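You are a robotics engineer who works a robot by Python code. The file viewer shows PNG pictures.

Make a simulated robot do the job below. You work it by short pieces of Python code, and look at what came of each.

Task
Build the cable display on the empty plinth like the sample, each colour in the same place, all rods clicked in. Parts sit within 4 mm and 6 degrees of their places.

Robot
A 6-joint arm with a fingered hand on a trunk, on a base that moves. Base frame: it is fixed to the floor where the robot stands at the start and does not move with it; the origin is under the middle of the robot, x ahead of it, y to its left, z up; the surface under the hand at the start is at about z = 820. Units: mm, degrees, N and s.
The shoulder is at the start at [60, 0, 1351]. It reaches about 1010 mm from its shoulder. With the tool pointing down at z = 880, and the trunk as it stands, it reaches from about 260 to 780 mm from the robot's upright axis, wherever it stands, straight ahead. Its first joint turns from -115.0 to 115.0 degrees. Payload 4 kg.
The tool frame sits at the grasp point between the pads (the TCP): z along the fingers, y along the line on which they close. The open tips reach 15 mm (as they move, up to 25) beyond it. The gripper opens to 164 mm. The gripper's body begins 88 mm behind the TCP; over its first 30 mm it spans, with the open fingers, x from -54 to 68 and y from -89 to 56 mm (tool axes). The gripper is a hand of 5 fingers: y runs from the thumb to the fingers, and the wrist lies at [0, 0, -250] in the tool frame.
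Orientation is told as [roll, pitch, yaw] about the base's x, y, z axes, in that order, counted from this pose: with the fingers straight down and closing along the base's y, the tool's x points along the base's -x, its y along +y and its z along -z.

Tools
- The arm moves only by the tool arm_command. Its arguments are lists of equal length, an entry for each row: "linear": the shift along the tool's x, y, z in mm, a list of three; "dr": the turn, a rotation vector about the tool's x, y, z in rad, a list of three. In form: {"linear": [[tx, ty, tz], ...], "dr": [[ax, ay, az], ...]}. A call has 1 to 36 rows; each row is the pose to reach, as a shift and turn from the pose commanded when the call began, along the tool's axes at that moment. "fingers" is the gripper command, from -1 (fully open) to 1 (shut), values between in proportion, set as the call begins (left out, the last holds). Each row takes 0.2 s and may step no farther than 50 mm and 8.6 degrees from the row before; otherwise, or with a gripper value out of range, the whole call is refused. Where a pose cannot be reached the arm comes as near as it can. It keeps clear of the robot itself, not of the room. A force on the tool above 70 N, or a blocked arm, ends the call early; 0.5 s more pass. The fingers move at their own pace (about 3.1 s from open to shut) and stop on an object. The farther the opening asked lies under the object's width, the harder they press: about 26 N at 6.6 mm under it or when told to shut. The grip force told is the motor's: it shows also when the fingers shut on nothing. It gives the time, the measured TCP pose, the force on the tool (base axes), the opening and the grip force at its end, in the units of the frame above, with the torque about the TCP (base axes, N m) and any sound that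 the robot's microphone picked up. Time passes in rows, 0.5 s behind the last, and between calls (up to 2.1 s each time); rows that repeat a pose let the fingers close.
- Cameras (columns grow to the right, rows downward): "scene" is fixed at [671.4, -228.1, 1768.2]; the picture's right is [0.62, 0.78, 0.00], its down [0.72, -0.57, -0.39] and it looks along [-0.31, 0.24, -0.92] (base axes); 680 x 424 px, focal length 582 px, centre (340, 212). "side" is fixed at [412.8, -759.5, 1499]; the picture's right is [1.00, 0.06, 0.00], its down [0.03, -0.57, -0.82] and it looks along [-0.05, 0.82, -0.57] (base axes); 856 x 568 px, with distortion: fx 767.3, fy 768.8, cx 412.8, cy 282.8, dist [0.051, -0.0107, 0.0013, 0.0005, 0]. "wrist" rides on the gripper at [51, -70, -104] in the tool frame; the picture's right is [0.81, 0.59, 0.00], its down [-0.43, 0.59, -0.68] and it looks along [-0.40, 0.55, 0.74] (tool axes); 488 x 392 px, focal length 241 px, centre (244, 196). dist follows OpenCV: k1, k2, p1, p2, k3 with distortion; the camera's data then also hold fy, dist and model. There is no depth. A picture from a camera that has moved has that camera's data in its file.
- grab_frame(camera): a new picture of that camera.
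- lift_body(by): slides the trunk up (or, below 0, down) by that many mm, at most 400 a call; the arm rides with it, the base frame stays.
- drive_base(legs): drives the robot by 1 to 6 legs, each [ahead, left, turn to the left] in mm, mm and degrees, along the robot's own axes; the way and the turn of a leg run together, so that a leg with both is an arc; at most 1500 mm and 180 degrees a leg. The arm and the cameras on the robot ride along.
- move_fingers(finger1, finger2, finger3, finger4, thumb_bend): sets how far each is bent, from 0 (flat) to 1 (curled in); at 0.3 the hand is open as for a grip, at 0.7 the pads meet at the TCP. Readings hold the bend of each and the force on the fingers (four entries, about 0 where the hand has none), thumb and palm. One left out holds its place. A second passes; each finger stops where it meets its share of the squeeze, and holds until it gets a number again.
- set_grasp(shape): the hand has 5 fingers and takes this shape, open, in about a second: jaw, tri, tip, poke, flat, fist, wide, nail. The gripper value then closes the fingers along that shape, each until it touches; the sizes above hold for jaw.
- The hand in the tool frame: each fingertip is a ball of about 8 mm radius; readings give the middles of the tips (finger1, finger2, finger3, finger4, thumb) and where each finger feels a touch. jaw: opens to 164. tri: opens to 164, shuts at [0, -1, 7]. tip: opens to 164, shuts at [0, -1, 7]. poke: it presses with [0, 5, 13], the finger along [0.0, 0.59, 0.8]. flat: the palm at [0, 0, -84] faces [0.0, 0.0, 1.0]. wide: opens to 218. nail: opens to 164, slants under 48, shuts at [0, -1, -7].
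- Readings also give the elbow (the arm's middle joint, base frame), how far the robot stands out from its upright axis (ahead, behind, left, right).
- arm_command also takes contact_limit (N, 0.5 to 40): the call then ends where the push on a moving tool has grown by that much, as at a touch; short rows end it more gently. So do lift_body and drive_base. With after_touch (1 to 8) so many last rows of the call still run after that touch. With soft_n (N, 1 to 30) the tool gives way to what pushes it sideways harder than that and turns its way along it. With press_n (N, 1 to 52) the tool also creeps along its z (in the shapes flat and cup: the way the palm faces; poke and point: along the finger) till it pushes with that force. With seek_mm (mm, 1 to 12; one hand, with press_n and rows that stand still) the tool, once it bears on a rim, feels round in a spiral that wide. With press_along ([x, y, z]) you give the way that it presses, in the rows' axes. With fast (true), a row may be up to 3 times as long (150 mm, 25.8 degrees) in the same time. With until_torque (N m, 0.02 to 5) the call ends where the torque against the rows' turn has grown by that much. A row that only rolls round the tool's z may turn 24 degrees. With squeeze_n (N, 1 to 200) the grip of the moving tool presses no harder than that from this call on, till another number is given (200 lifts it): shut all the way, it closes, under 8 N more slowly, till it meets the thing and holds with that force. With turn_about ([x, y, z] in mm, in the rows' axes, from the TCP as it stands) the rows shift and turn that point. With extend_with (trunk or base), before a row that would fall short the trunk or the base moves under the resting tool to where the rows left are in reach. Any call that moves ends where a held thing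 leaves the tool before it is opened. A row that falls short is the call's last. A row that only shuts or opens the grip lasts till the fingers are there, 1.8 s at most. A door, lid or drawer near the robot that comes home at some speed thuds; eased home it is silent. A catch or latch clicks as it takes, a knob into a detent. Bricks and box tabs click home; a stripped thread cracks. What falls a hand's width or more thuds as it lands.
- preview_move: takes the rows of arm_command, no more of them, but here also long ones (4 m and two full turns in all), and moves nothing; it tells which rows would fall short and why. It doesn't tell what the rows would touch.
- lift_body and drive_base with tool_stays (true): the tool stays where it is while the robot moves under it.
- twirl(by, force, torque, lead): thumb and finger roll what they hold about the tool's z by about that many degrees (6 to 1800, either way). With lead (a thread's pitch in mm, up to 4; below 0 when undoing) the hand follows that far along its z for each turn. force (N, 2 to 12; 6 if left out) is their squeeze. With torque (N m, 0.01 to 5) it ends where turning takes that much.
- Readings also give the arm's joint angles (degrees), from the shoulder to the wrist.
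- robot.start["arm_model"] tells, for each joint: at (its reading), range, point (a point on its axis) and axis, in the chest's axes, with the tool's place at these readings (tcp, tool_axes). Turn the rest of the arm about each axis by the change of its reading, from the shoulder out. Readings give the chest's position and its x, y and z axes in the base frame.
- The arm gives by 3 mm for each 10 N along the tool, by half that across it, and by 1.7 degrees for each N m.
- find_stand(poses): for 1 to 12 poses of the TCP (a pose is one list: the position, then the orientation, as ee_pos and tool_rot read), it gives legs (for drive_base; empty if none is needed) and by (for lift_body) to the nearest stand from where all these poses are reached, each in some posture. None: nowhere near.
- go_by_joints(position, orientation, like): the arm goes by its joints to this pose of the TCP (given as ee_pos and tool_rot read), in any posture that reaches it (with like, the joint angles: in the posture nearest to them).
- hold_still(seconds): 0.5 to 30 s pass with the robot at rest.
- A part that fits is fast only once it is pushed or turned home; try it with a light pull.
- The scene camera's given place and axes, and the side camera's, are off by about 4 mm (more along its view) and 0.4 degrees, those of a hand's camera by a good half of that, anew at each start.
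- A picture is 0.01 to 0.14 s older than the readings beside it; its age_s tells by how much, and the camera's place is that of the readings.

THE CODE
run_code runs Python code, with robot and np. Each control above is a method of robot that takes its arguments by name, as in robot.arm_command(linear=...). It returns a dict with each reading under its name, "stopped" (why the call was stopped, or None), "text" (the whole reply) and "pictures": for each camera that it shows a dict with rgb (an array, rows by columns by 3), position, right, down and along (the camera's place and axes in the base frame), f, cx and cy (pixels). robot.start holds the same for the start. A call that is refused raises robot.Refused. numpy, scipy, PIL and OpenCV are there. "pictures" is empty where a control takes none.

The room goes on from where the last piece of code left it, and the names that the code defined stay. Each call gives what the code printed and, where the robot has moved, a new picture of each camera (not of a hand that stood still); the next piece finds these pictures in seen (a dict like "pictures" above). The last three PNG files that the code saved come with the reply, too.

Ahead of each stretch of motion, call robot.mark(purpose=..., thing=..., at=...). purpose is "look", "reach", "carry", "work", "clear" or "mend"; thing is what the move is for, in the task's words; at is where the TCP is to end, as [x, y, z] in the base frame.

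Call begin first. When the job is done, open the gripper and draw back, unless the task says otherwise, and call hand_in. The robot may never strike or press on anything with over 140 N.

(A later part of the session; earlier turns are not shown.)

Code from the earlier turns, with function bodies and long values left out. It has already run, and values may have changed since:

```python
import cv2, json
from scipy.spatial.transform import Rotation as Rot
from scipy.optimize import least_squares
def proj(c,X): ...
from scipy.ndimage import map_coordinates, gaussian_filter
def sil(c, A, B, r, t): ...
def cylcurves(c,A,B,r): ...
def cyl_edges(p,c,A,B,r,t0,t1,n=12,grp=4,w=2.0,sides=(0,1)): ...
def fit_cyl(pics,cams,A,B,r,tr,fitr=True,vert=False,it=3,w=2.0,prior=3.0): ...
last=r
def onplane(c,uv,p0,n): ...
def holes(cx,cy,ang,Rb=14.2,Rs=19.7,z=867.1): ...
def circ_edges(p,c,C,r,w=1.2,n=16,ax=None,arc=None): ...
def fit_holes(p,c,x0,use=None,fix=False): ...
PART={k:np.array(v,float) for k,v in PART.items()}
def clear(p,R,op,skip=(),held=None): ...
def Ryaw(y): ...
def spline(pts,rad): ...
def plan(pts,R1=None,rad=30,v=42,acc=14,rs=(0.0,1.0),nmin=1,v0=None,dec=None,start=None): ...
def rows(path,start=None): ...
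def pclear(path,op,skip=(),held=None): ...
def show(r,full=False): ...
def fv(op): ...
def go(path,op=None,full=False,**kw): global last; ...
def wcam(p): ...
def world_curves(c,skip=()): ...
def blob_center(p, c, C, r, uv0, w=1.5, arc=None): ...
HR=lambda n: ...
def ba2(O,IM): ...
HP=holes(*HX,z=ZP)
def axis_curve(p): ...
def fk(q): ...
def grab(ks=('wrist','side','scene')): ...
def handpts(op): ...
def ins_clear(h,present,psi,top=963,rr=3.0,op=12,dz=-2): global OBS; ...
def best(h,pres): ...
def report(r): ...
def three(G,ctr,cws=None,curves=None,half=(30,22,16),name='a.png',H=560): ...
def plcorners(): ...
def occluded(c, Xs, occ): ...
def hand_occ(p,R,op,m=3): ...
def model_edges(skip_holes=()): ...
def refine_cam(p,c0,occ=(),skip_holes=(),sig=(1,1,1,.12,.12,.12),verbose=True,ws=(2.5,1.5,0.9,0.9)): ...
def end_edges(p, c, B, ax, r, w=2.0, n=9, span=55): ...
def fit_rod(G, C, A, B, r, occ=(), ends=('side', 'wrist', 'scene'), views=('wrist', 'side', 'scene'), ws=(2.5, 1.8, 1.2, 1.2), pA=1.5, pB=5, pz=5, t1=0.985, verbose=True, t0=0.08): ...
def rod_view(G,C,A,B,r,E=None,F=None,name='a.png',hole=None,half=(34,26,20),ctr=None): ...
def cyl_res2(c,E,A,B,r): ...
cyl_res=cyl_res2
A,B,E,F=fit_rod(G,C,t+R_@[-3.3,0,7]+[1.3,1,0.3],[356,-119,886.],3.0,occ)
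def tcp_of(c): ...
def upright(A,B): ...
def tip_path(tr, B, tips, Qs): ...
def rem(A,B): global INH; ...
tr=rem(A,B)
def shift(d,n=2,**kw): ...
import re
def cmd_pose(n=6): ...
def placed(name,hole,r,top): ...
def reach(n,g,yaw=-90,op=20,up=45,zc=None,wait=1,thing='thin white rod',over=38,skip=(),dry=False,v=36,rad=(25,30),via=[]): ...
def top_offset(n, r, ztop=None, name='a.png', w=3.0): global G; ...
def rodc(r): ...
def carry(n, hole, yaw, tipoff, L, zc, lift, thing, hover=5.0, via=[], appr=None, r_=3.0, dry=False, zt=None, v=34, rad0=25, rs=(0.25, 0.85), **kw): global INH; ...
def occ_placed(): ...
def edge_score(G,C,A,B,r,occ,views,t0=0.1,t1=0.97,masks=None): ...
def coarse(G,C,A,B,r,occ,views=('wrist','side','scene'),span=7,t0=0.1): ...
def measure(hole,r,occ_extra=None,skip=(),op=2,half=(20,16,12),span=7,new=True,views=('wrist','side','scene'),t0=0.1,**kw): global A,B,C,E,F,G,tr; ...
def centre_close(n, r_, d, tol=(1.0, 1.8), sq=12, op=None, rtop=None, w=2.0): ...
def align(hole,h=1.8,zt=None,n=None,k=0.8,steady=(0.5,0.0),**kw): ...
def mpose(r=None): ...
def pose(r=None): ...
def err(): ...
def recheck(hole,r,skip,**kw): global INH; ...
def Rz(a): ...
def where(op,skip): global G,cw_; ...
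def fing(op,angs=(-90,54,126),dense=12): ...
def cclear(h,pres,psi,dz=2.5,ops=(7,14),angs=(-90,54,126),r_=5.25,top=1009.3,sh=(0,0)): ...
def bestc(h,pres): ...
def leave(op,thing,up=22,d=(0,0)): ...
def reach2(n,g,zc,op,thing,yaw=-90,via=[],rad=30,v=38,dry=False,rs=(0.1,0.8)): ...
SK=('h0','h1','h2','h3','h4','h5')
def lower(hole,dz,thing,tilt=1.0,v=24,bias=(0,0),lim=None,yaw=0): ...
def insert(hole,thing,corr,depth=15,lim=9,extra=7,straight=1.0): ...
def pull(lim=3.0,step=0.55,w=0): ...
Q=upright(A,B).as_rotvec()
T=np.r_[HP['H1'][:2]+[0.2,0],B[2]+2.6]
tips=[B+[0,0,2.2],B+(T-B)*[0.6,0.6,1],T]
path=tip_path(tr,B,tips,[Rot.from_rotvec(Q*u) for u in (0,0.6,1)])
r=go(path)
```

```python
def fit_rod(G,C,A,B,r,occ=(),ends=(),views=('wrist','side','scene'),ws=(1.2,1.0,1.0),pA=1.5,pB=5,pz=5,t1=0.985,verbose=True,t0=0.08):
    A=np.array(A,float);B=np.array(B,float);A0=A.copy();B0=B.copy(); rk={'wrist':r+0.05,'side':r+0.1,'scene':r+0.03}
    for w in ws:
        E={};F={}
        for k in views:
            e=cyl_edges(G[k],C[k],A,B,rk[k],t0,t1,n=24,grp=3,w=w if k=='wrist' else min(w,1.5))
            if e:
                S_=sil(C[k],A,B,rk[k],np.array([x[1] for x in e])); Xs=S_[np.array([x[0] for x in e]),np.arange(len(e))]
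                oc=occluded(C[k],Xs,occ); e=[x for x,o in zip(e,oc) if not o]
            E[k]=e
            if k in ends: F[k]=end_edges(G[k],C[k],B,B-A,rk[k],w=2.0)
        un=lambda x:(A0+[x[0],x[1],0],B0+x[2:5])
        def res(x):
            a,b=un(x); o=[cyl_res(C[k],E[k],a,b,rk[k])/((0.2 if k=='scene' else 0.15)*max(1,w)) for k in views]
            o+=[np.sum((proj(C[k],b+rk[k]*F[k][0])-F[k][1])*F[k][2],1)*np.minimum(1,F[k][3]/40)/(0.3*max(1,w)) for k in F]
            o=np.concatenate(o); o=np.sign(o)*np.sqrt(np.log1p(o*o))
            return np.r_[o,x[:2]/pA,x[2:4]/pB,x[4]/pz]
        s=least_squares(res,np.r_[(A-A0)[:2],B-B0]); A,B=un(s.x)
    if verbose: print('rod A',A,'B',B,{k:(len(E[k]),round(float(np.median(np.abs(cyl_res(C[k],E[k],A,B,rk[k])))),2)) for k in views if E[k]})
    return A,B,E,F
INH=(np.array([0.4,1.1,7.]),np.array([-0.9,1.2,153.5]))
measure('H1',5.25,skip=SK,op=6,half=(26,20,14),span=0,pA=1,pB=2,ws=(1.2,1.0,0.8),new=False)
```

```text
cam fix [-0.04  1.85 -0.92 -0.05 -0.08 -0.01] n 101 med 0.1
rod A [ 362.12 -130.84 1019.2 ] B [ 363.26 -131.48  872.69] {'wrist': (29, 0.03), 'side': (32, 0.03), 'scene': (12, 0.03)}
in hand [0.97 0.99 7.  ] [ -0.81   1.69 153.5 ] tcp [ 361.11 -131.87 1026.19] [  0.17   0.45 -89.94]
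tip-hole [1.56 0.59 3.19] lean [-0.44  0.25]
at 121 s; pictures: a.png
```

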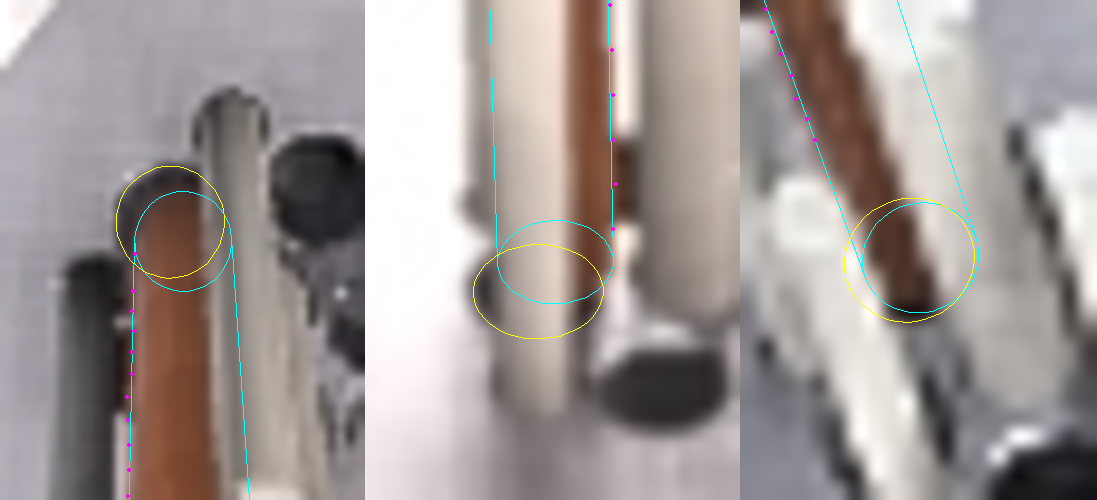

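```python
r=shift([-1.5,-0.4,-1.2],n=1); err()
recheck('H1',5.25,SK,op=6,half=(26,20,14))
e=(B-HP['H1'])[:2]
if np.linalg.norm(e)<0.9:
    r=insert('H1','copper rod',-0.6*e,lim=9)
    if 'snap' in r['text']: r=pull(w=0.6)
```

```text
t 121.7 | ee_pos [357.9, -133.9, 1024.6] | tool_rot [0.1, 0.4, -90.0] | ft_force [-0.2, -0.4, -0.3] | moment [0.03, 0.01, -0.01] | grip_width 6.1 | gripper_force 13.5 | finger forces [0.0, 10.3, 7.8, 0.0, 12.3, 0.0]  
   >> touch: [-, [3.9, 6.5, 5.8], [-2.1, 4.6, 6.3], -, [0.6, -4.6, 6.9]]
   >> joints allow a turn about the tool's z of: [200.0, -140.0]
cmd [ 357.26 -132.08 1024.82] meas-cmd [ 0.64 -1.82 -0.22]
cam fix [-0.28  1.   -0.12 -0.04 -0.03 -0.01] n 67 med 0.08
rod A [ 357.98 -132.92 1017.47] B [ 359.31 -132.71  870.97] {'wrist': (17, 0.07), 'side': (10, 0.06), 'scene': (6, 0.08)}
in hand [0.6  1.25 7.  ] [ -0.41   2.34 153.51] tcp [ 356.72 -133.58 1024.47] [  0.09   0.48 -89.96]
tip-hole [-2.39 -0.64  1.47] lean [-0.52 -0.08]
at 122 s; pictures: scene, wrist, side, a.png
```

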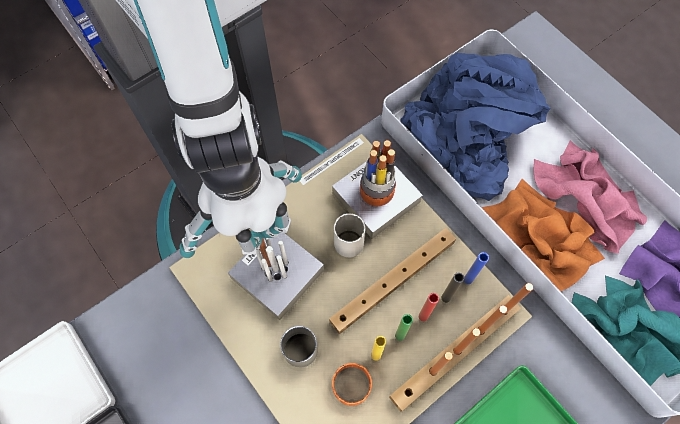

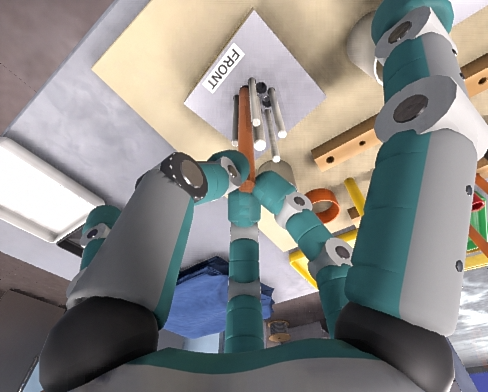

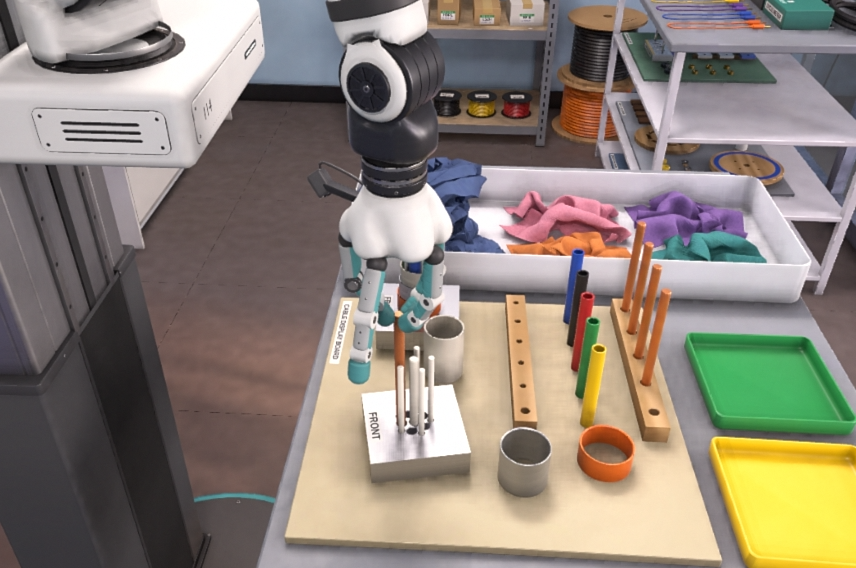

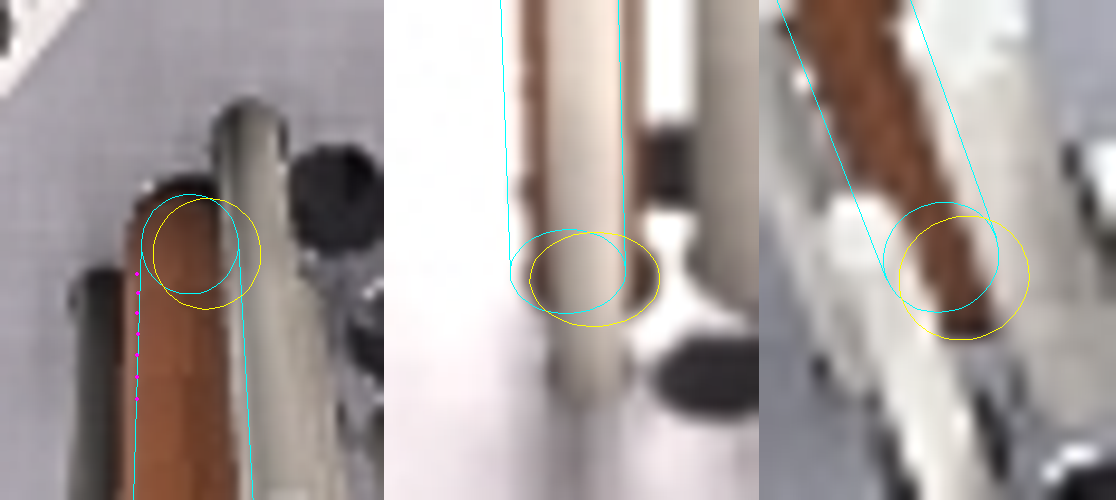

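```python
_refine=refine_cam
def refine_cam(p,c0,occ=(),skip_holes=(),**kw):
    Xs,Ts,Ws=model_edges(skip_holes); img=p['rgb'].astype(np.float32)
    ok=~occluded(c0,Xs,occ); uv=proj(c0,Xs); ok&=(uv[:,0]>8)&(uv[:,1]>8)&(uv[:,0]<img.shape[1]-8)&(uv[:,1]<img.shape[0]-8)
    Xs,Ts=Xs[ok],Ts[ok]; uv=proj(c0,Xs); tg=proj(c0,Xs+0.05*Ts)-uv; tg/=np.linalg.norm(tg,axis=1)[:,None]; nr=np.c_[tg[:,1],-tg[:,0]]
    f=lambda q:np.stack([map_coordinates(img[...,c_],[q[:,1]-.5,q[:,0]-.5],order=1,mode='nearest') for c_ in range(3)],-1)
    best=(-1,None)
    for dz in (-2.5,-1,0.5):
        for dx in np.arange(-4,5.1,0.7):
            for dy in np.arange(-4,5.1,0.7):
                q=proj(c0,Xs-[dx,dy,dz]); s_=np.sum(np.sqrt(np.minimum(np.linalg.norm(f(q+0.6*nr)-f(q-0.6*nr),axis=1),120)))
                if s_>best[0]: best=(s_,np.array([dx,dy,dz]))
    c1=dict(c0); c1['C']=c0['C']+best[1]; print('coarse cam',best[1],end=' ')
    kw.setdefault('ws',(1.2,0.9,0.9)); return _refine(p,c1,occ,skip_holes,**kw)
INH=(np.array([0.97,1.0,7.]),np.array([-0.8,1.7,153.5]))
recheck('H1',5.25,SK,op=6,half=(26,20,14),new=False)
```

```text
coarse cam [ 3.   1.6 -1. ] cam fix [-0.27  0.13  0.7  -0.01 -0.01 -0.  ] n 98 med 0.1
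rod A [ 360.4  -131.87 1017.34] B [ 361.13 -133.25  870.83] {'wrist': (21, 0.04), 'side': (31, 0.04), 'scene': (5, 0.18)}
in hand [1.   0.64 7.  ] [ -1.51   1.11 153.49] tcp [ 359.75 -132.92 1024.33] [  0.1    0.44 -89.97]
tip-hole [-0.56 -1.18  1.33] lean [-0.29  0.54]
at 122 s; pictures: a.png
```

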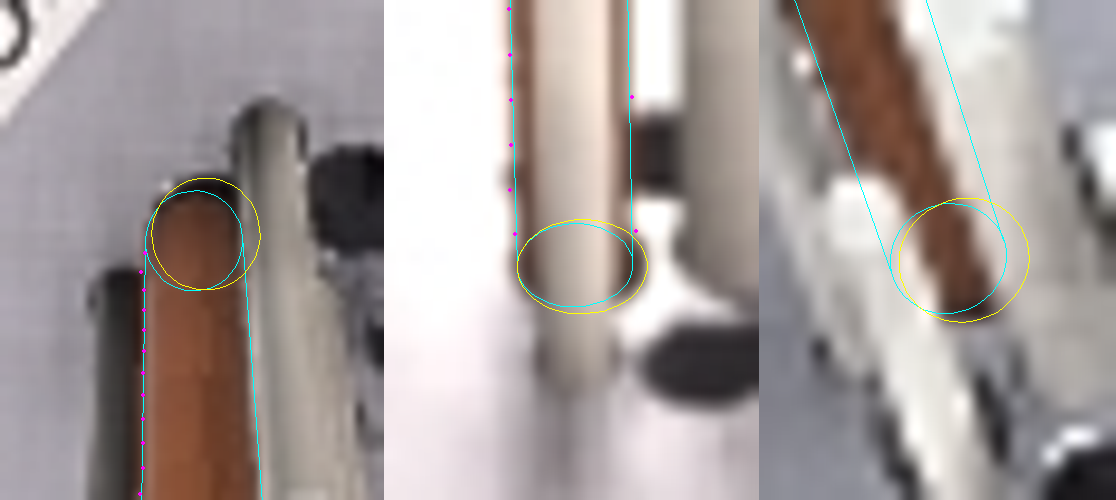

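```python
r=insert('H1','copper rod',(0.15,0.5),lim=9)
if 'snap' in r['text']: r=pull(w=0.6)
```

```text
t 124.3 | ee_pos [359.2, -133.7, 1008.5] | tool_rot [0.3, 0.4, -90.1] | ft_force [1.0, 1.8, 0.8] | moment [0.02, 0.02, -0.03] | grip_width 6.0 | gripper_force 14.1 | finger forces [0.0, 11.1, 8.1, 0.0, 12.3, 0.0] | STOP stopped in row 11: the force on the tool changed by as much as was asked; the commanded pose now lies on the row's line, as far along as the tool got
   >> touch: [-, [3.3, 6.1, 5.6], [-1.4, 6.4, 6.0], -, [0.7, -3.8, 6.0]]
   >> joints allow a turn about the tool's z of: [200.0, -140.0]
   >> heard: snap
   >> stopped in row 11: the force on the tool changed by as much as was asked; the commanded pose now lies on the row's line, as far along as the tool got
depth 15.0
t 125.7 | ee_pos [359.0, -133.5, 1008.8] | tool_rot [-0.2, 0.6, -90.0] | ft_force [1.4, 1.5, -2.5] | moment [0.01, -0.03, 0.03] | grip_width 6.0 | gripper_force 13.9 | finger forces [0.1, 10.7, 7.7, 0.1, 11.2, 0.0] | STOP stopped in row 4: the force on the tool changed by as much as was asked; the commanded pose now lies on the row's line, as far along as the tool got
   >> touch: [-, [3.6, 5.4, 5.9], [-2.4, 6.2, 5.9], -, [0.9, -4.0, 6.4]]
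   >> joints allow a turn about the tool's z of: [200.0, -140.0]
   >> stopped in row 4: the force on the tool changed by as much as was asked; the commanded pose now lies on the row's line, as far along as the tool got
rose 1.07
at 126 s; pictures: scene, wrist, side
```

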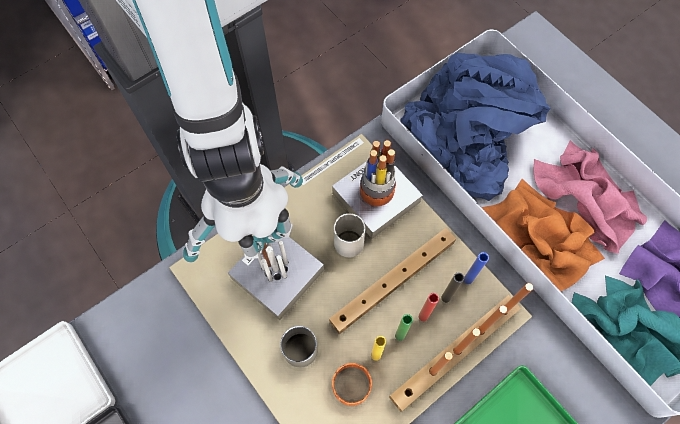

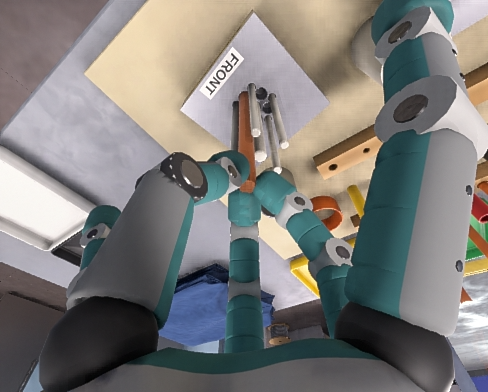

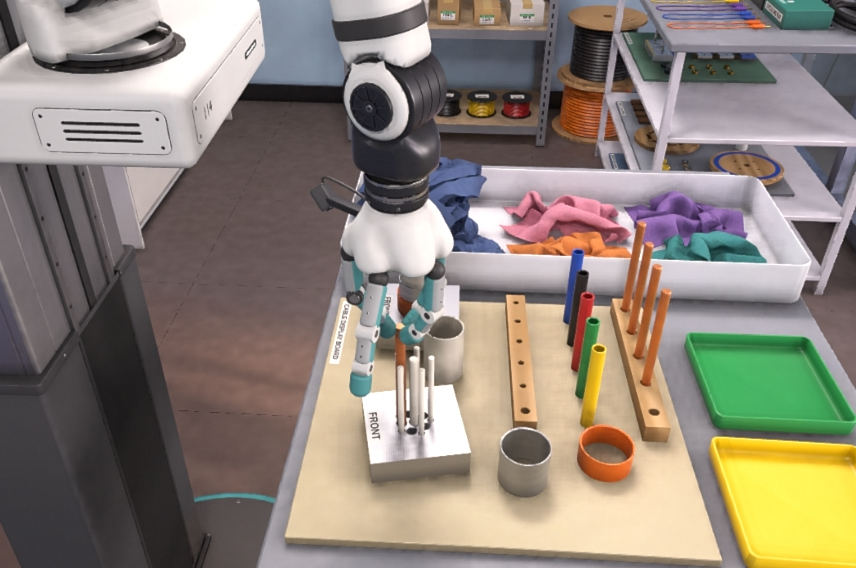

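```python
def fixpath(path):
    tips=np.array(last['fingertips'],float); rng=np.random.default_rng(2); o=[]
    pe,Re=path[-1]
    for i in range(3):
        d=rng.uniform(-1,1,3); t_=robot.preview_move(**rows(path[:-1]+[(pe+d,Re)]))['text']
        if i==0 and 'every row is in reach' not in t_: print('PREVIEW',t_)
        w=np.array(json.loads(re.search(r'\(base frame\): (\[\[.*?\]\])',t_).group(1))); o.append((w-tips@Re.T).mean(0)-d)
    e=np.mean(o,0)-pe; p0=pose()[0]; L=np.linalg.norm((pe-p0)[:2])
    print('end error',e)
    return [(p-e*min(1,np.linalg.norm((p-p0)[:2])/max(L,1)),R) for p,R in path]
_go=go
def go(path,**kw):
    if np.linalg.norm((path[-1][0]-pose()[0])[:2])>60: path=fixpath(path)
    return _go(path,**kw)
placed('c1','H1',5.25,1009.3)
g=PART['c2']+[0,-0.3,0.5]
r=reach('c2',g,op=22,zc=1045,thing='copper rod',v=40); err()
d=top_offset('c2',5.0,ztop=996.6)
```

```text
rows 16 clear [(2.1, 'c1'), (18.5, 'c1'), (73.4, 'sample'), (79.0, 'yellow'), (65.5, 'c3'), (40.7, 'c3'), (26.6, 'c4'), (21.6, 'c4')]
end error [ 0.16 -0.56  0.41]
t 130.1 | ee_pos [653.4, -38.8, 996.7] | tool_rot [-0.1, -0.1, -90.0] | ft_force [-0.8, -0.4, 0.1] | moment [-0.01, 0.0, 0.0] | grip_width 23.3 | gripper_force 0.0 | finger forces [0.0, 0.1, 0.1, 0.1, 0.1, 0.0]  
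   >> joints allow a turn about the tool's z of: [170.0, -170.0]
fk [651.06 -38.73 999.62] [3.7, 52.5, 0.0, 87.7, -0.3, 39.6, -3.4] None
cmd [653.83 -38.23 997.04] meas-cmd [-0.43 -0.57 -0.34]
top at [654.56 -37.5  996.6 ] r 4.91 tcp [653.54 -38.4  997.89] offset (base) [ 1.02  0.9  -1.29]
at 130 s; pictures: scene, wrist, side, a.png
```

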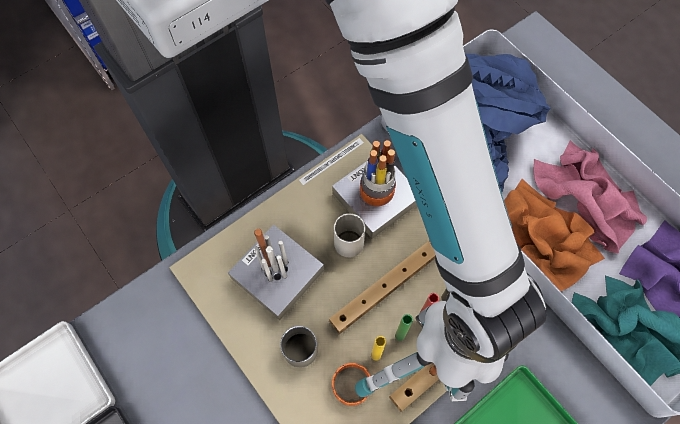

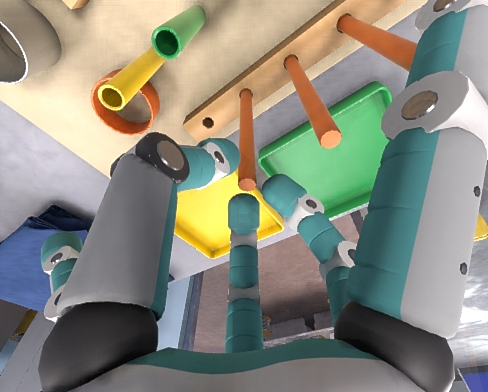

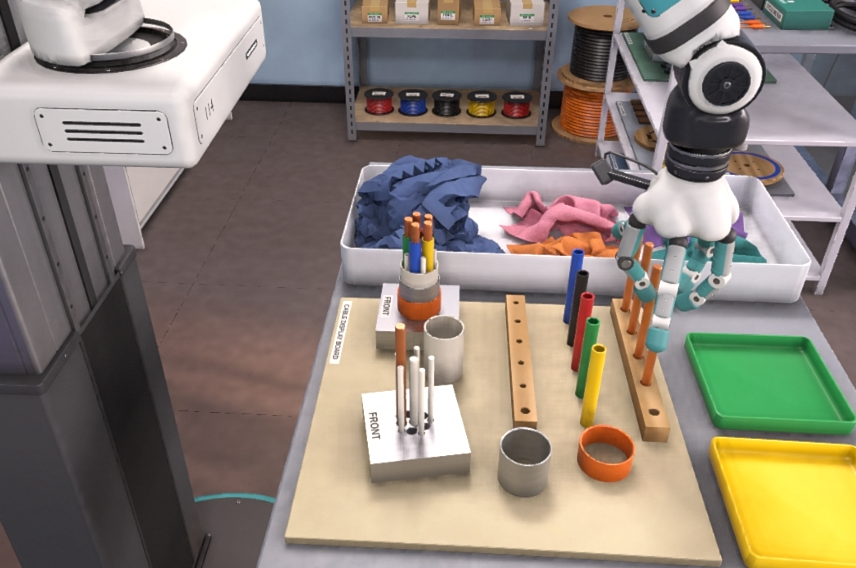

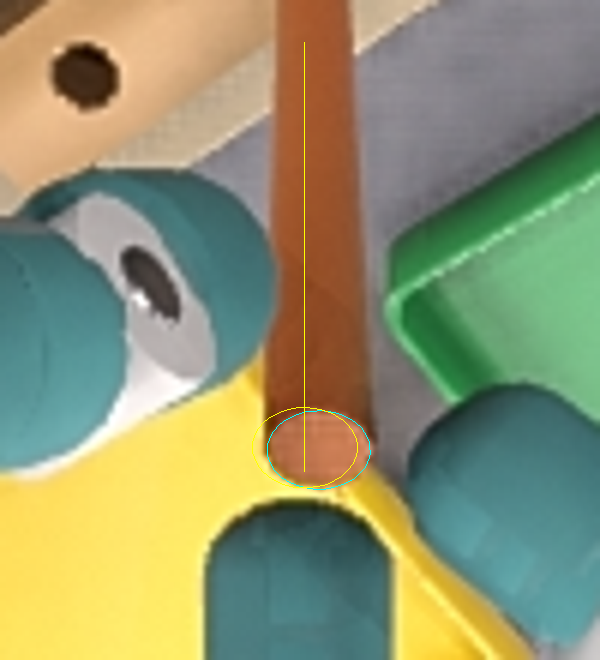

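```python
p,R=pose()
r=go([(p+[0.3,0.4,0],R)],op=0,squeeze_n=14)
OFF=np.array([-1.0,-2.5,0])
r=carry('c2','H5',-60,(0.3,0.2),153.5,1142,145,'copper rod',r_=5.25,hover=9,zt=963,rad0=55,v=40); err()
measure('H5',5.25,skip=SK+('H1',),op=6,half=(26,20,14),span=8,ends=('side',),pz=2)
```

```text
t 131.6 | ee_pos [653.3, -38.8, 996.6] | tool_rot [0.0, -0.1, -90.0] | ft_force [-0.7, -0.1, 0.6] | moment [-0.01, 0.0, 0.01] | grip_width 6.8 | gripper_force 14.0 | finger forces [0.0, 8.4, 7.5, 0.1, 12.4, 0.0]  
   >> touch: [-, [4.9, 5.2, 6.6], [-2.0, 4.4, 5.7], -, [0.7, -4.3, 6.3]]
   >> joints allow a turn about the tool's z of: [170.0, -170.0]
rows 17 clear [(32.0, 'mat'), (40.0, 'c3'), (48.6, 'green'), (43.4, 'yellow'), (84.6, 'w5'), (35.9, 'w5'), (16.4, 'c1'), (7.5, 'c1')]
end error [-0.39  0.61 -0.28]
t 135.5 | ee_pos [372.2, -144.9, 1126.0] | tool_rot [-0.1, -0.1, -60.2] | ft_force [-0.6, 0.3, -0.8] | moment [0.01, 0.03, 0.02] | grip_width 6.8 | gripper_force 13.8 | finger forces [0.0, 8.6, 6.8, 0.0, 12.1, 0.0]  
   >> touch: [-, [5.1, 4.9, 5.7], [-2.6, 4.5, 5.8], -, [0.7, -5.0, 6.3]]
   >> joints allow a turn about the tool's z of: [220.0, -110.0]
fk [ 370.66 -145.32 1127.13] [25.0, 8.4, 0.0, 138.5, -0.2, 33.0, -54.5] [None, [5.1, 4.9, 5.7], [-2.6, 4.5, 5.8], None, [0.7, -5.0, 6.3]]
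cmd [ 373.1  -146.02 1125.37] meas-cmd [-0.9   1.12  0.63]
coarse cam [ 1.6  1.6 -1. ] cam fix [ 0.12 -0.17 -1.26 -0.01  0.    0.04] n 88 med 0.14
coarse [ 372.35 -141.36 1117.26] [ 371.34 -146.34  970.76]
rod A [ 372.38 -141.37 1117.26] B [ 371.65 -145.9   971.57] {'wrist': (43, 0.07), 'side': (32, 0.03), 'scene': (26, 0.14)}
in hand [ 2.18 -0.04  7.  ] [ -0.92  -2.44 152.71] tcp [ 373.51 -143.21 1124.26] [ -0.19  -0.18 -60.21]
tip-hole [ -2.07  -2.78 102.07] lean [0.29 1.78]
at 135 s; pictures: scene, wrist, side, a.png
```

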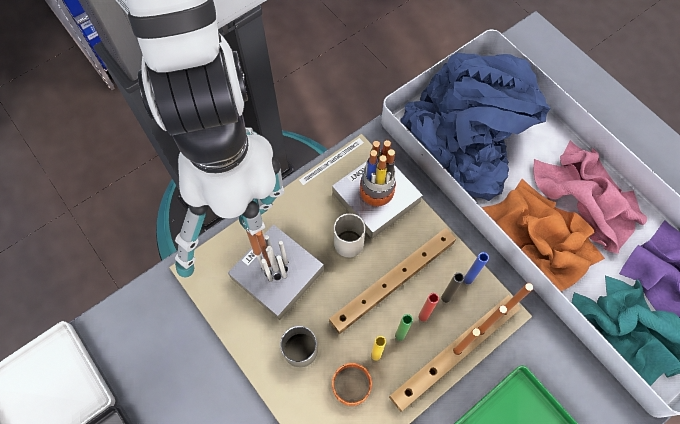

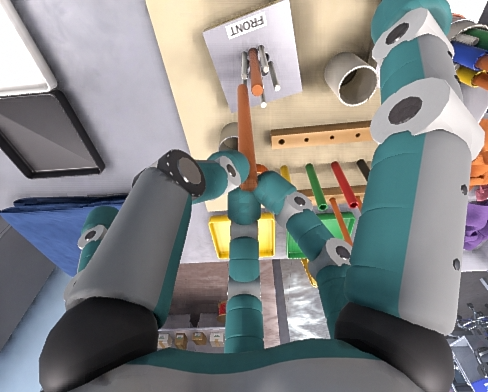

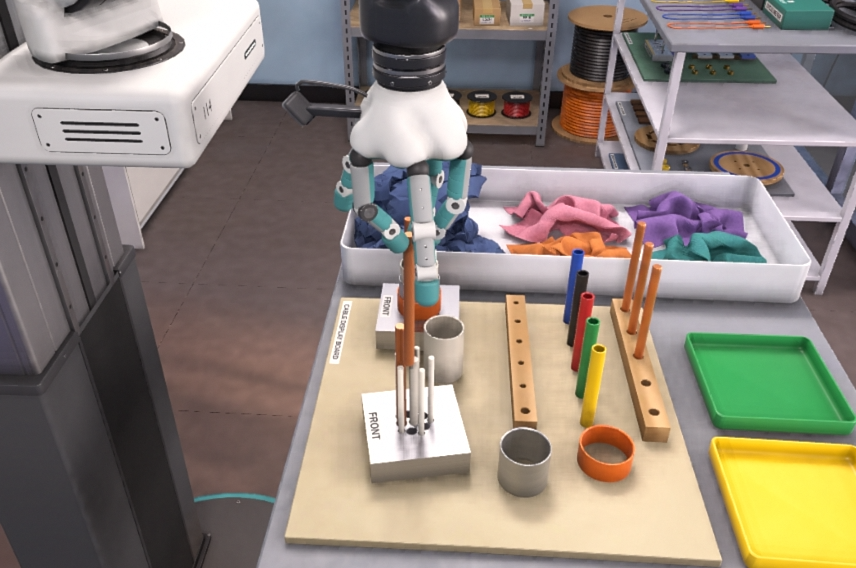

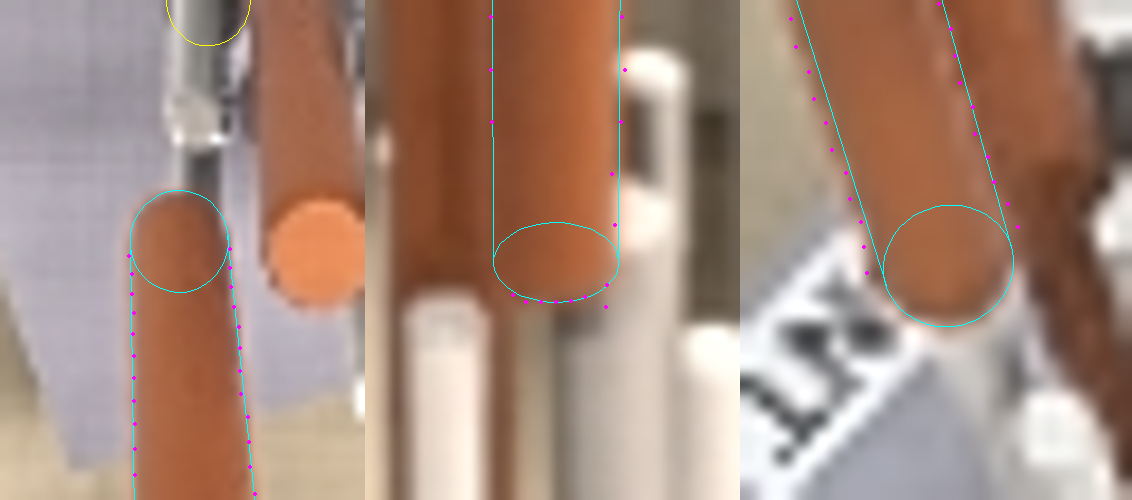

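```python
def lower(hole,dz,thing,tilt=1.0,v=24,bias=(-1.5,1.2),lim=None):
    Q=upright(A,B).as_rotvec()*tilt; e=(HP[hole]-B)[:2]
    zs=[2.5,8]
    while dz-zs[-1]>0.01:
        rem_=dz-zs[-1]; step=min(v,(zs[-1]-zs[-2])+8,max(3,0.55*rem_)); zs.append(min(dz,zs[-1]+step))
    ul=[0.6,1]+[1]*(len(zs)-2); ut=[min(1,(i+1)/4) for i in range(len(zs))]
    path=tip_path(tr,B,[B+np.r_[e*a+np.array(bias)*z/dz,-z] for a,z in zip(ul,zs)],[Rot.from_rotvec(Q*u) for u in ut])
    robot.mark(purpose="carry",thing=thing,at=path[-1][0].round(1).tolist())
    r=go(path,**({'contact_limit':lim} if lim else {})); err(); return r
r=lower('H5',98.5,'copper rod')
INH=(INH[0],INH[1]+[0,0,0.8])
recheck('H5',5.25,SK+('H1',),op=6,half=(26,20,14))
```

```text
t 137.6 | ee_pos [373.6, -146.7, 1027.4] | tool_rot [1.0, 1.4, -60.2] | ft_force [-0.1, -0.2, -1.2] | moment [0.0, -0.04, -0.01] | grip_width 6.8 | gripper_force 14.2 | finger forces [0.0, 8.6, 6.8, 0.0, 12.0, 0.1]  
   >> touch: [-, [4.7, 4.8, 6.1], [-1.8, 4.2, 5.6], -, [0.6, -5.3, 6.5]]
   >> joints allow a turn about the tool's z of: [230.0, -110.0]
cmd [ 373.18 -146.6  1026.99] meas-cmd [ 0.42 -0.1   0.41]
coarse cam [ 0.9  1.6 -2.5] cam fix [-0.3  -0.22  1.23  0.    0.01 -0.04] n 83 med 0.12
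rod A [ 373.79 -144.11 1019.37] B [ 373.45 -144.39  872.81] {'wrist': (10, 0.03), 'side': (24, 0.06), 'scene': (8, 0.06)}
in hand [1.88 0.69 7.01] [ -1.74  -2.21 153.49] tcp [ 374.1  -146.29 1026.32] [  0.97   1.39 -60.24]
tip-hole [-0.27 -1.26  3.31] lean [0.13 0.11]
at 138 s; pictures: scene, wrist, side, a.png
```

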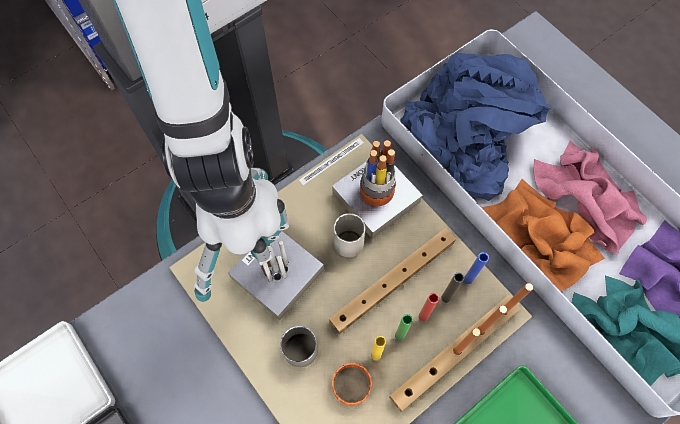

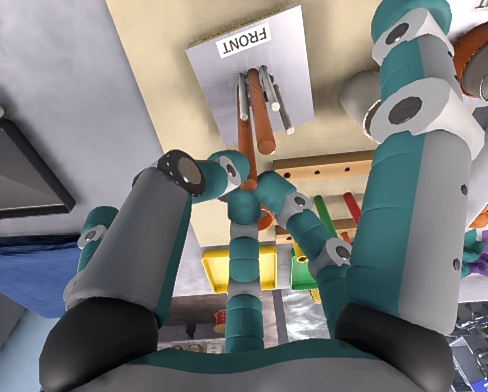

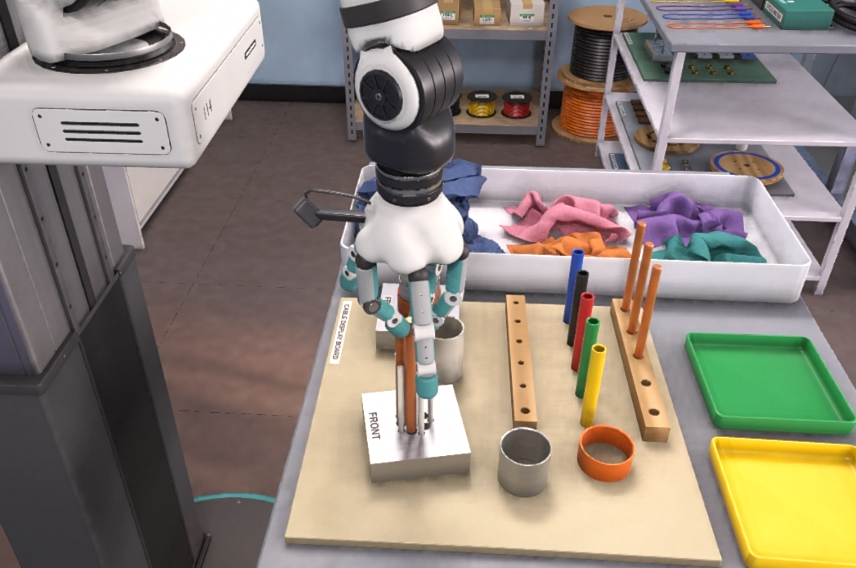

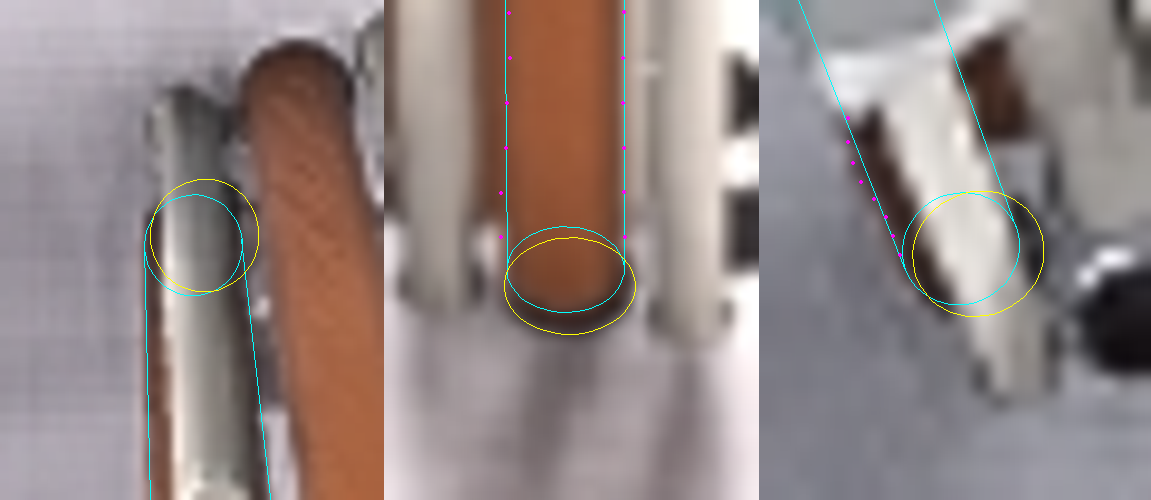

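```python
r=insert('H5','copper rod',(0.1,0.85),lim=9)
if 'snap' in r['text']: r=pull(w=0.6)
```

```text
t 140.3 | ee_pos [373.5, -147.3, 1007.6] | tool_rot [1.0, 1.4, -60.3] | ft_force [1.9, 2.2, 1.6] | moment [0.02, 0.01, -0.01] | grip_width 6.8 | gripper_force 14.2 | finger forces [0.0, 9.6, 7.0, 0.1, 11.5, 0.0] | STOP stopped in row 11: the force on the tool changed by as much as was asked; the commanded pose now lies on the row's line, as far along as the tool got
   >> touch: [-, [5.7, 5.3, 5.8], [-1.3, 4.0, 5.3], -, [1.3, -5.3, 6.2]]
   >> joints allow a turn about the tool's z of: [230.0, -110.0]
   >> heard: snap
   >> stopped in row 11: the force on the tool changed by as much as was asked; the commanded pose now lies on the row's line, as far along as the tool got
depth 16.1
t 142.0 | ee_pos [373.2, -147.1, 1008.1] | tool_rot [1.0, 1.4, -60.3] | ft_force [2.0, 0.1, -2.0] | moment [-0.02, -0.02, -0.02] | grip_width 6.3 | gripper_force 13.8 | finger forces [0.0, 8.9, 6.8, 0.1, 10.6, 0.1] | STOP stopped in row 6: the force on the tool changed by as much as was asked; the commanded pose now lies on the row's line, as far along as the tool got
   >> touch: [-, [5.9, 4.8, 5.8], [-2.5, 4.2, 6.0], -, [0.7, -4.8, 5.7]]
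   >> joints allow a turn about the tool's z of: [230.0, -110.0]
   >> stopped in row 6: the force on the tool changed by as much as was asked; the commanded pose now lies on the row's line, as far along as the tool got
rose 0.84
at 142 s; pictures: scene, wrist, side
```

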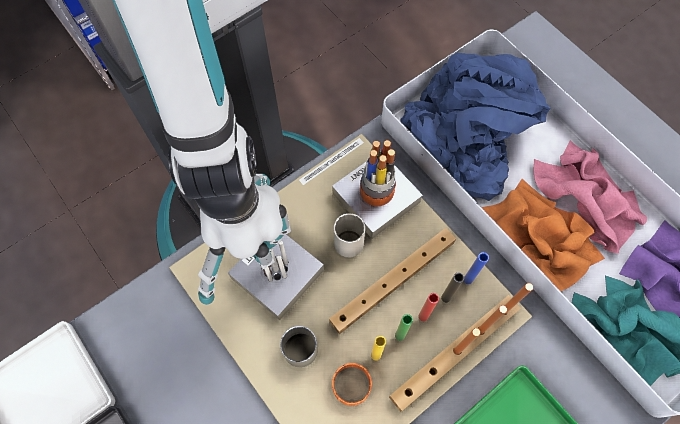

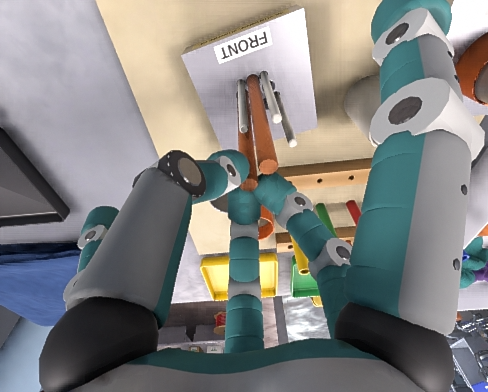

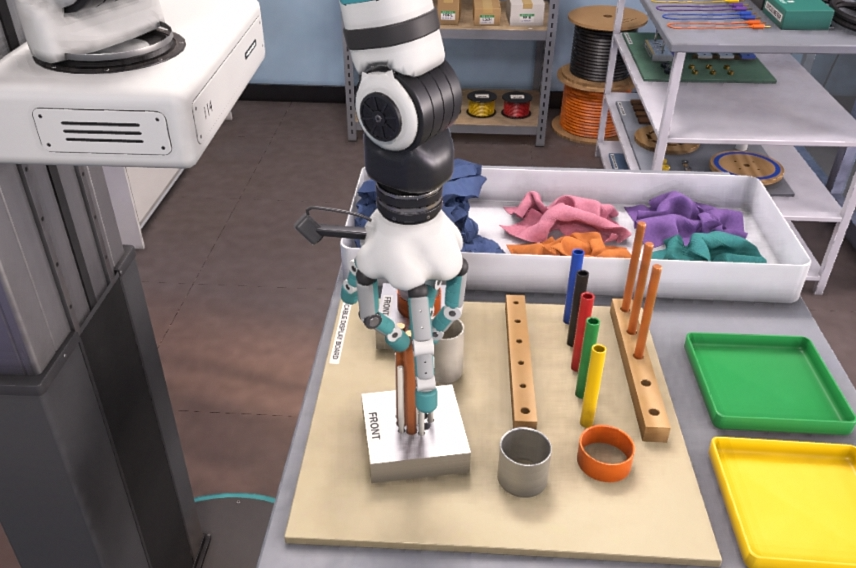

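```python
placed('c2','H5',5.25,1009.3)
g=PART['c3']+[0.4,0.5,0.9]
r=reach('c3',g,op=20,zc=1046,thing='copper rod',v=40,rad=(20,30)); err()
d=top_offset('c3',5.0,ztop=996.6)
```

```text
rows 16 clear [(1.3, 'c2'), (19.2, 'c2'), (72.6, 'sample'), (79.6, 'green'), (74.6, 'c4'), (42.9, 'c4'), (27.0, 'c4'), (21.7, 'c5')]
end error [-0.27  0.69  1.26]
t 146.4 | ee_pos [654.0, 14.9, 996.5] | tool_rot [0.3, 0.1, -89.9] | ft_force [-0.4, -0.3, -0.8] | moment [-0.02, 0.02, 0.01] | grip_width 21.4 | gripper_force 0.1 | finger forces [0.1, 0.1, 0.0, 0.1, 0.0, 0.0]  
   >> joints allow a turn about the tool's z of: [170.0, -170.0]
fk [651.23  14.36 998.62] [-1.3, 52.4, 0.0, 88.1, 0.2, 39.1, 1.1] None
cmd [653.15  13.11 997.66] meas-cmd [ 0.85  1.79 -1.16]
top at [654.41  11.49 996.6 ] r 4.95 tcp [653.77  14.13 997.4 ] offset (base) [ 0.63 -2.63 -0.8 ]
at 146 s; pictures: scene, wrist, side, a.png
```

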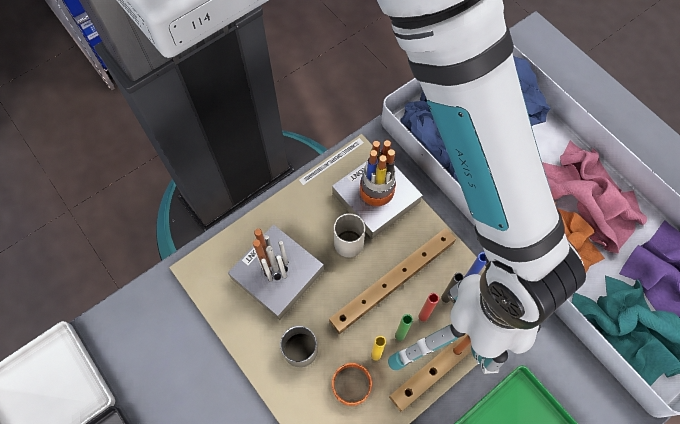

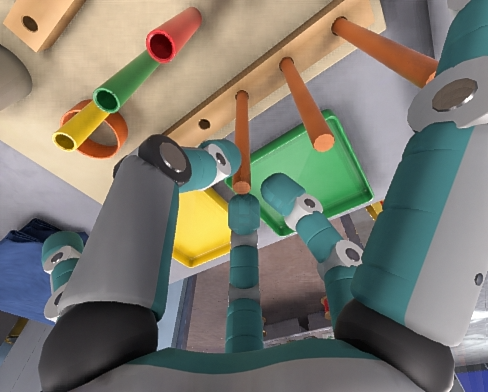

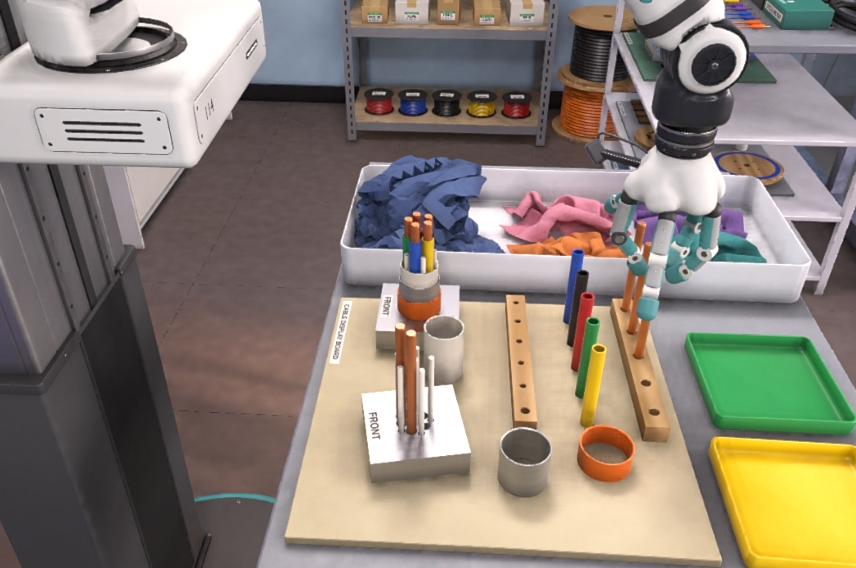

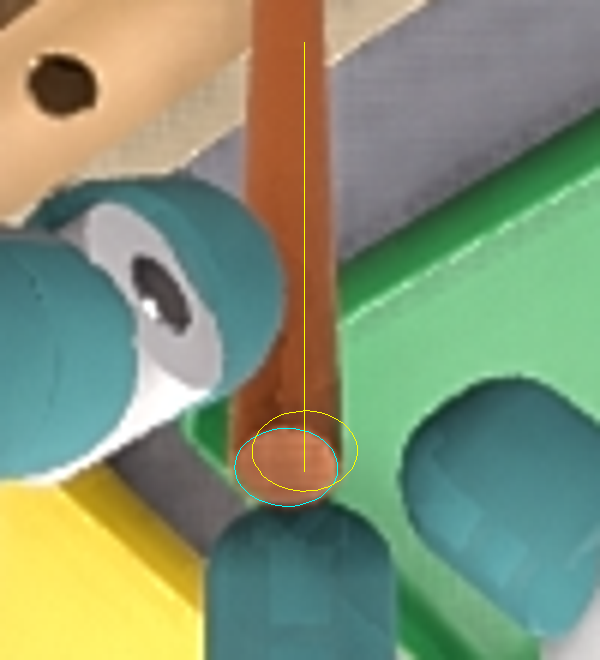

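```python
shift([0.2,-1.6,0],n=1)
d=top_offset('c3',5.0,ztop=996.6,w=2.0,name='b.png')
if abs(d[1])<1.6 and abs(d[0])<2.4:
    r=go([pose()],op=0,squeeze_n=14)
    OFF=np.array([-0.8,1.0,0])
    r=carry('c3','H2',-96,(0.3,0.0),153.5,1142,145,'copper rod',r_=5.25,hover=9,zt=963,rad0=55,v=40,appr=[2,3]); err()
    measure('H2',5.25,skip=SK+('H1','H5'),op=6,half=(26,20,14),span=8,ends=('side',),pz=2)
```

```text
t 146.9 | ee_pos [654.6, 12.0, 995.7] | tool_rot [0.3, 0.1, -89.8] | ft_force [-0.1, 0.1, -1.0] | moment [0.0, 0.02, -0.02] | grip_width 21.4 | gripper_force 0.1 | finger forces [0.1, 0.0, 0.0, 0.0, 0.0, 0.0]  
   >> joints allow a turn about the tool's z of: [170.0, -170.0]
top at [655.07  12.5  996.6 ] r 5.03 tcp [654.24  12.93 997.25] offset (base) [ 0.82 -0.43 -0.65]
t 148.0 | ee_pos [654.5, 12.0, 995.8] | tool_rot [0.3, 0.1, -89.8] | ft_force [-0.1, 0.0, 0.5] | moment [0.02, 0.04, 0.01] | grip_width 6.7 | gripper_force 9.9 | finger forces [0.0, 3.3, 3.3, 0.0, 5.3, 0.0]  
   >> mean force: [-0.12, 0.19, 0.31]
   >> touch: [-, [3.2, 4.7, 6.3], [-3.2, 5.6, 7.1], -, [0.3, -6.3, 7.2]]
   >> joints allow a turn about the tool's z of: [170.0, -170.0]
rows 17 clear [(32.8, 'c4'), (39.5, 'c4'), (48.9, 'red'), (43.4, 'green'), (98.3, 'w5'), (46.4, 'w5'), (22.8, 'c1'), (7.8, 'c1')]
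end error [ 0.09 -0.02  0.58]
t 151.9 | ee_pos [366.2, -117.4, 1124.7] | tool_rot [0.0, -0.1, -95.8] | ft_force [0.4, -0.1, -0.3] | moment [0.03, 0.01, 0.0] | grip_width 8.5 | gripper_force 13.9 | finger forces [0.0, 8.1, 7.3, 0.0, 11.9, 0.0]  
   >> touch: [-, [3.0, 4.9, 5.6], [-2.9, 4.6, 6.0], -, [0.0, -5.7, 6.4]]
   >> joints allow a turn about the tool's z of: [180.0, -150.0]
fk [ 365.44 -116.91 1126.4 ] [20.8, 6.5, 0.0, 141.2, -0.4, 32.2, -14.7] [None, [3.0, 4.9, 5.6], [-2.9, 4.6, 6.0], None, [0.0, -5.7, 6.4]]
cmd [ 367.75 -115.71 1125.79] meas-cmd [-1.55 -1.69 -1.09]
coarse cam [ 1.6  2.3 -1. ] cam fix [ 0.07 -0.31 -0.5   0.01  0.01 -0.03] n 105 med 0.08
coarse [ 368.85 -115.44 1116.86] [ 366.89 -116.75  970.36]
rod A [ 368.56 -115.68 1116.86] B [ 367.43 -116.66  970.07] {'wrist': (40, 0.08), 'side': (34, 0.05), 'scene': (36, 0.15)}
in hand [ 0.31 -0.01  7.  ] [ -0.23  -0.97 153.79] tcp [ 368.54 -115.96 1123.86] [ -0.03  -0.22 -95.75]
tip-hole [ -1.06   0.56 100.57] lean [0.44 0.38]
at 152 s; pictures: scene, wrist, side, b.png, a.png
```

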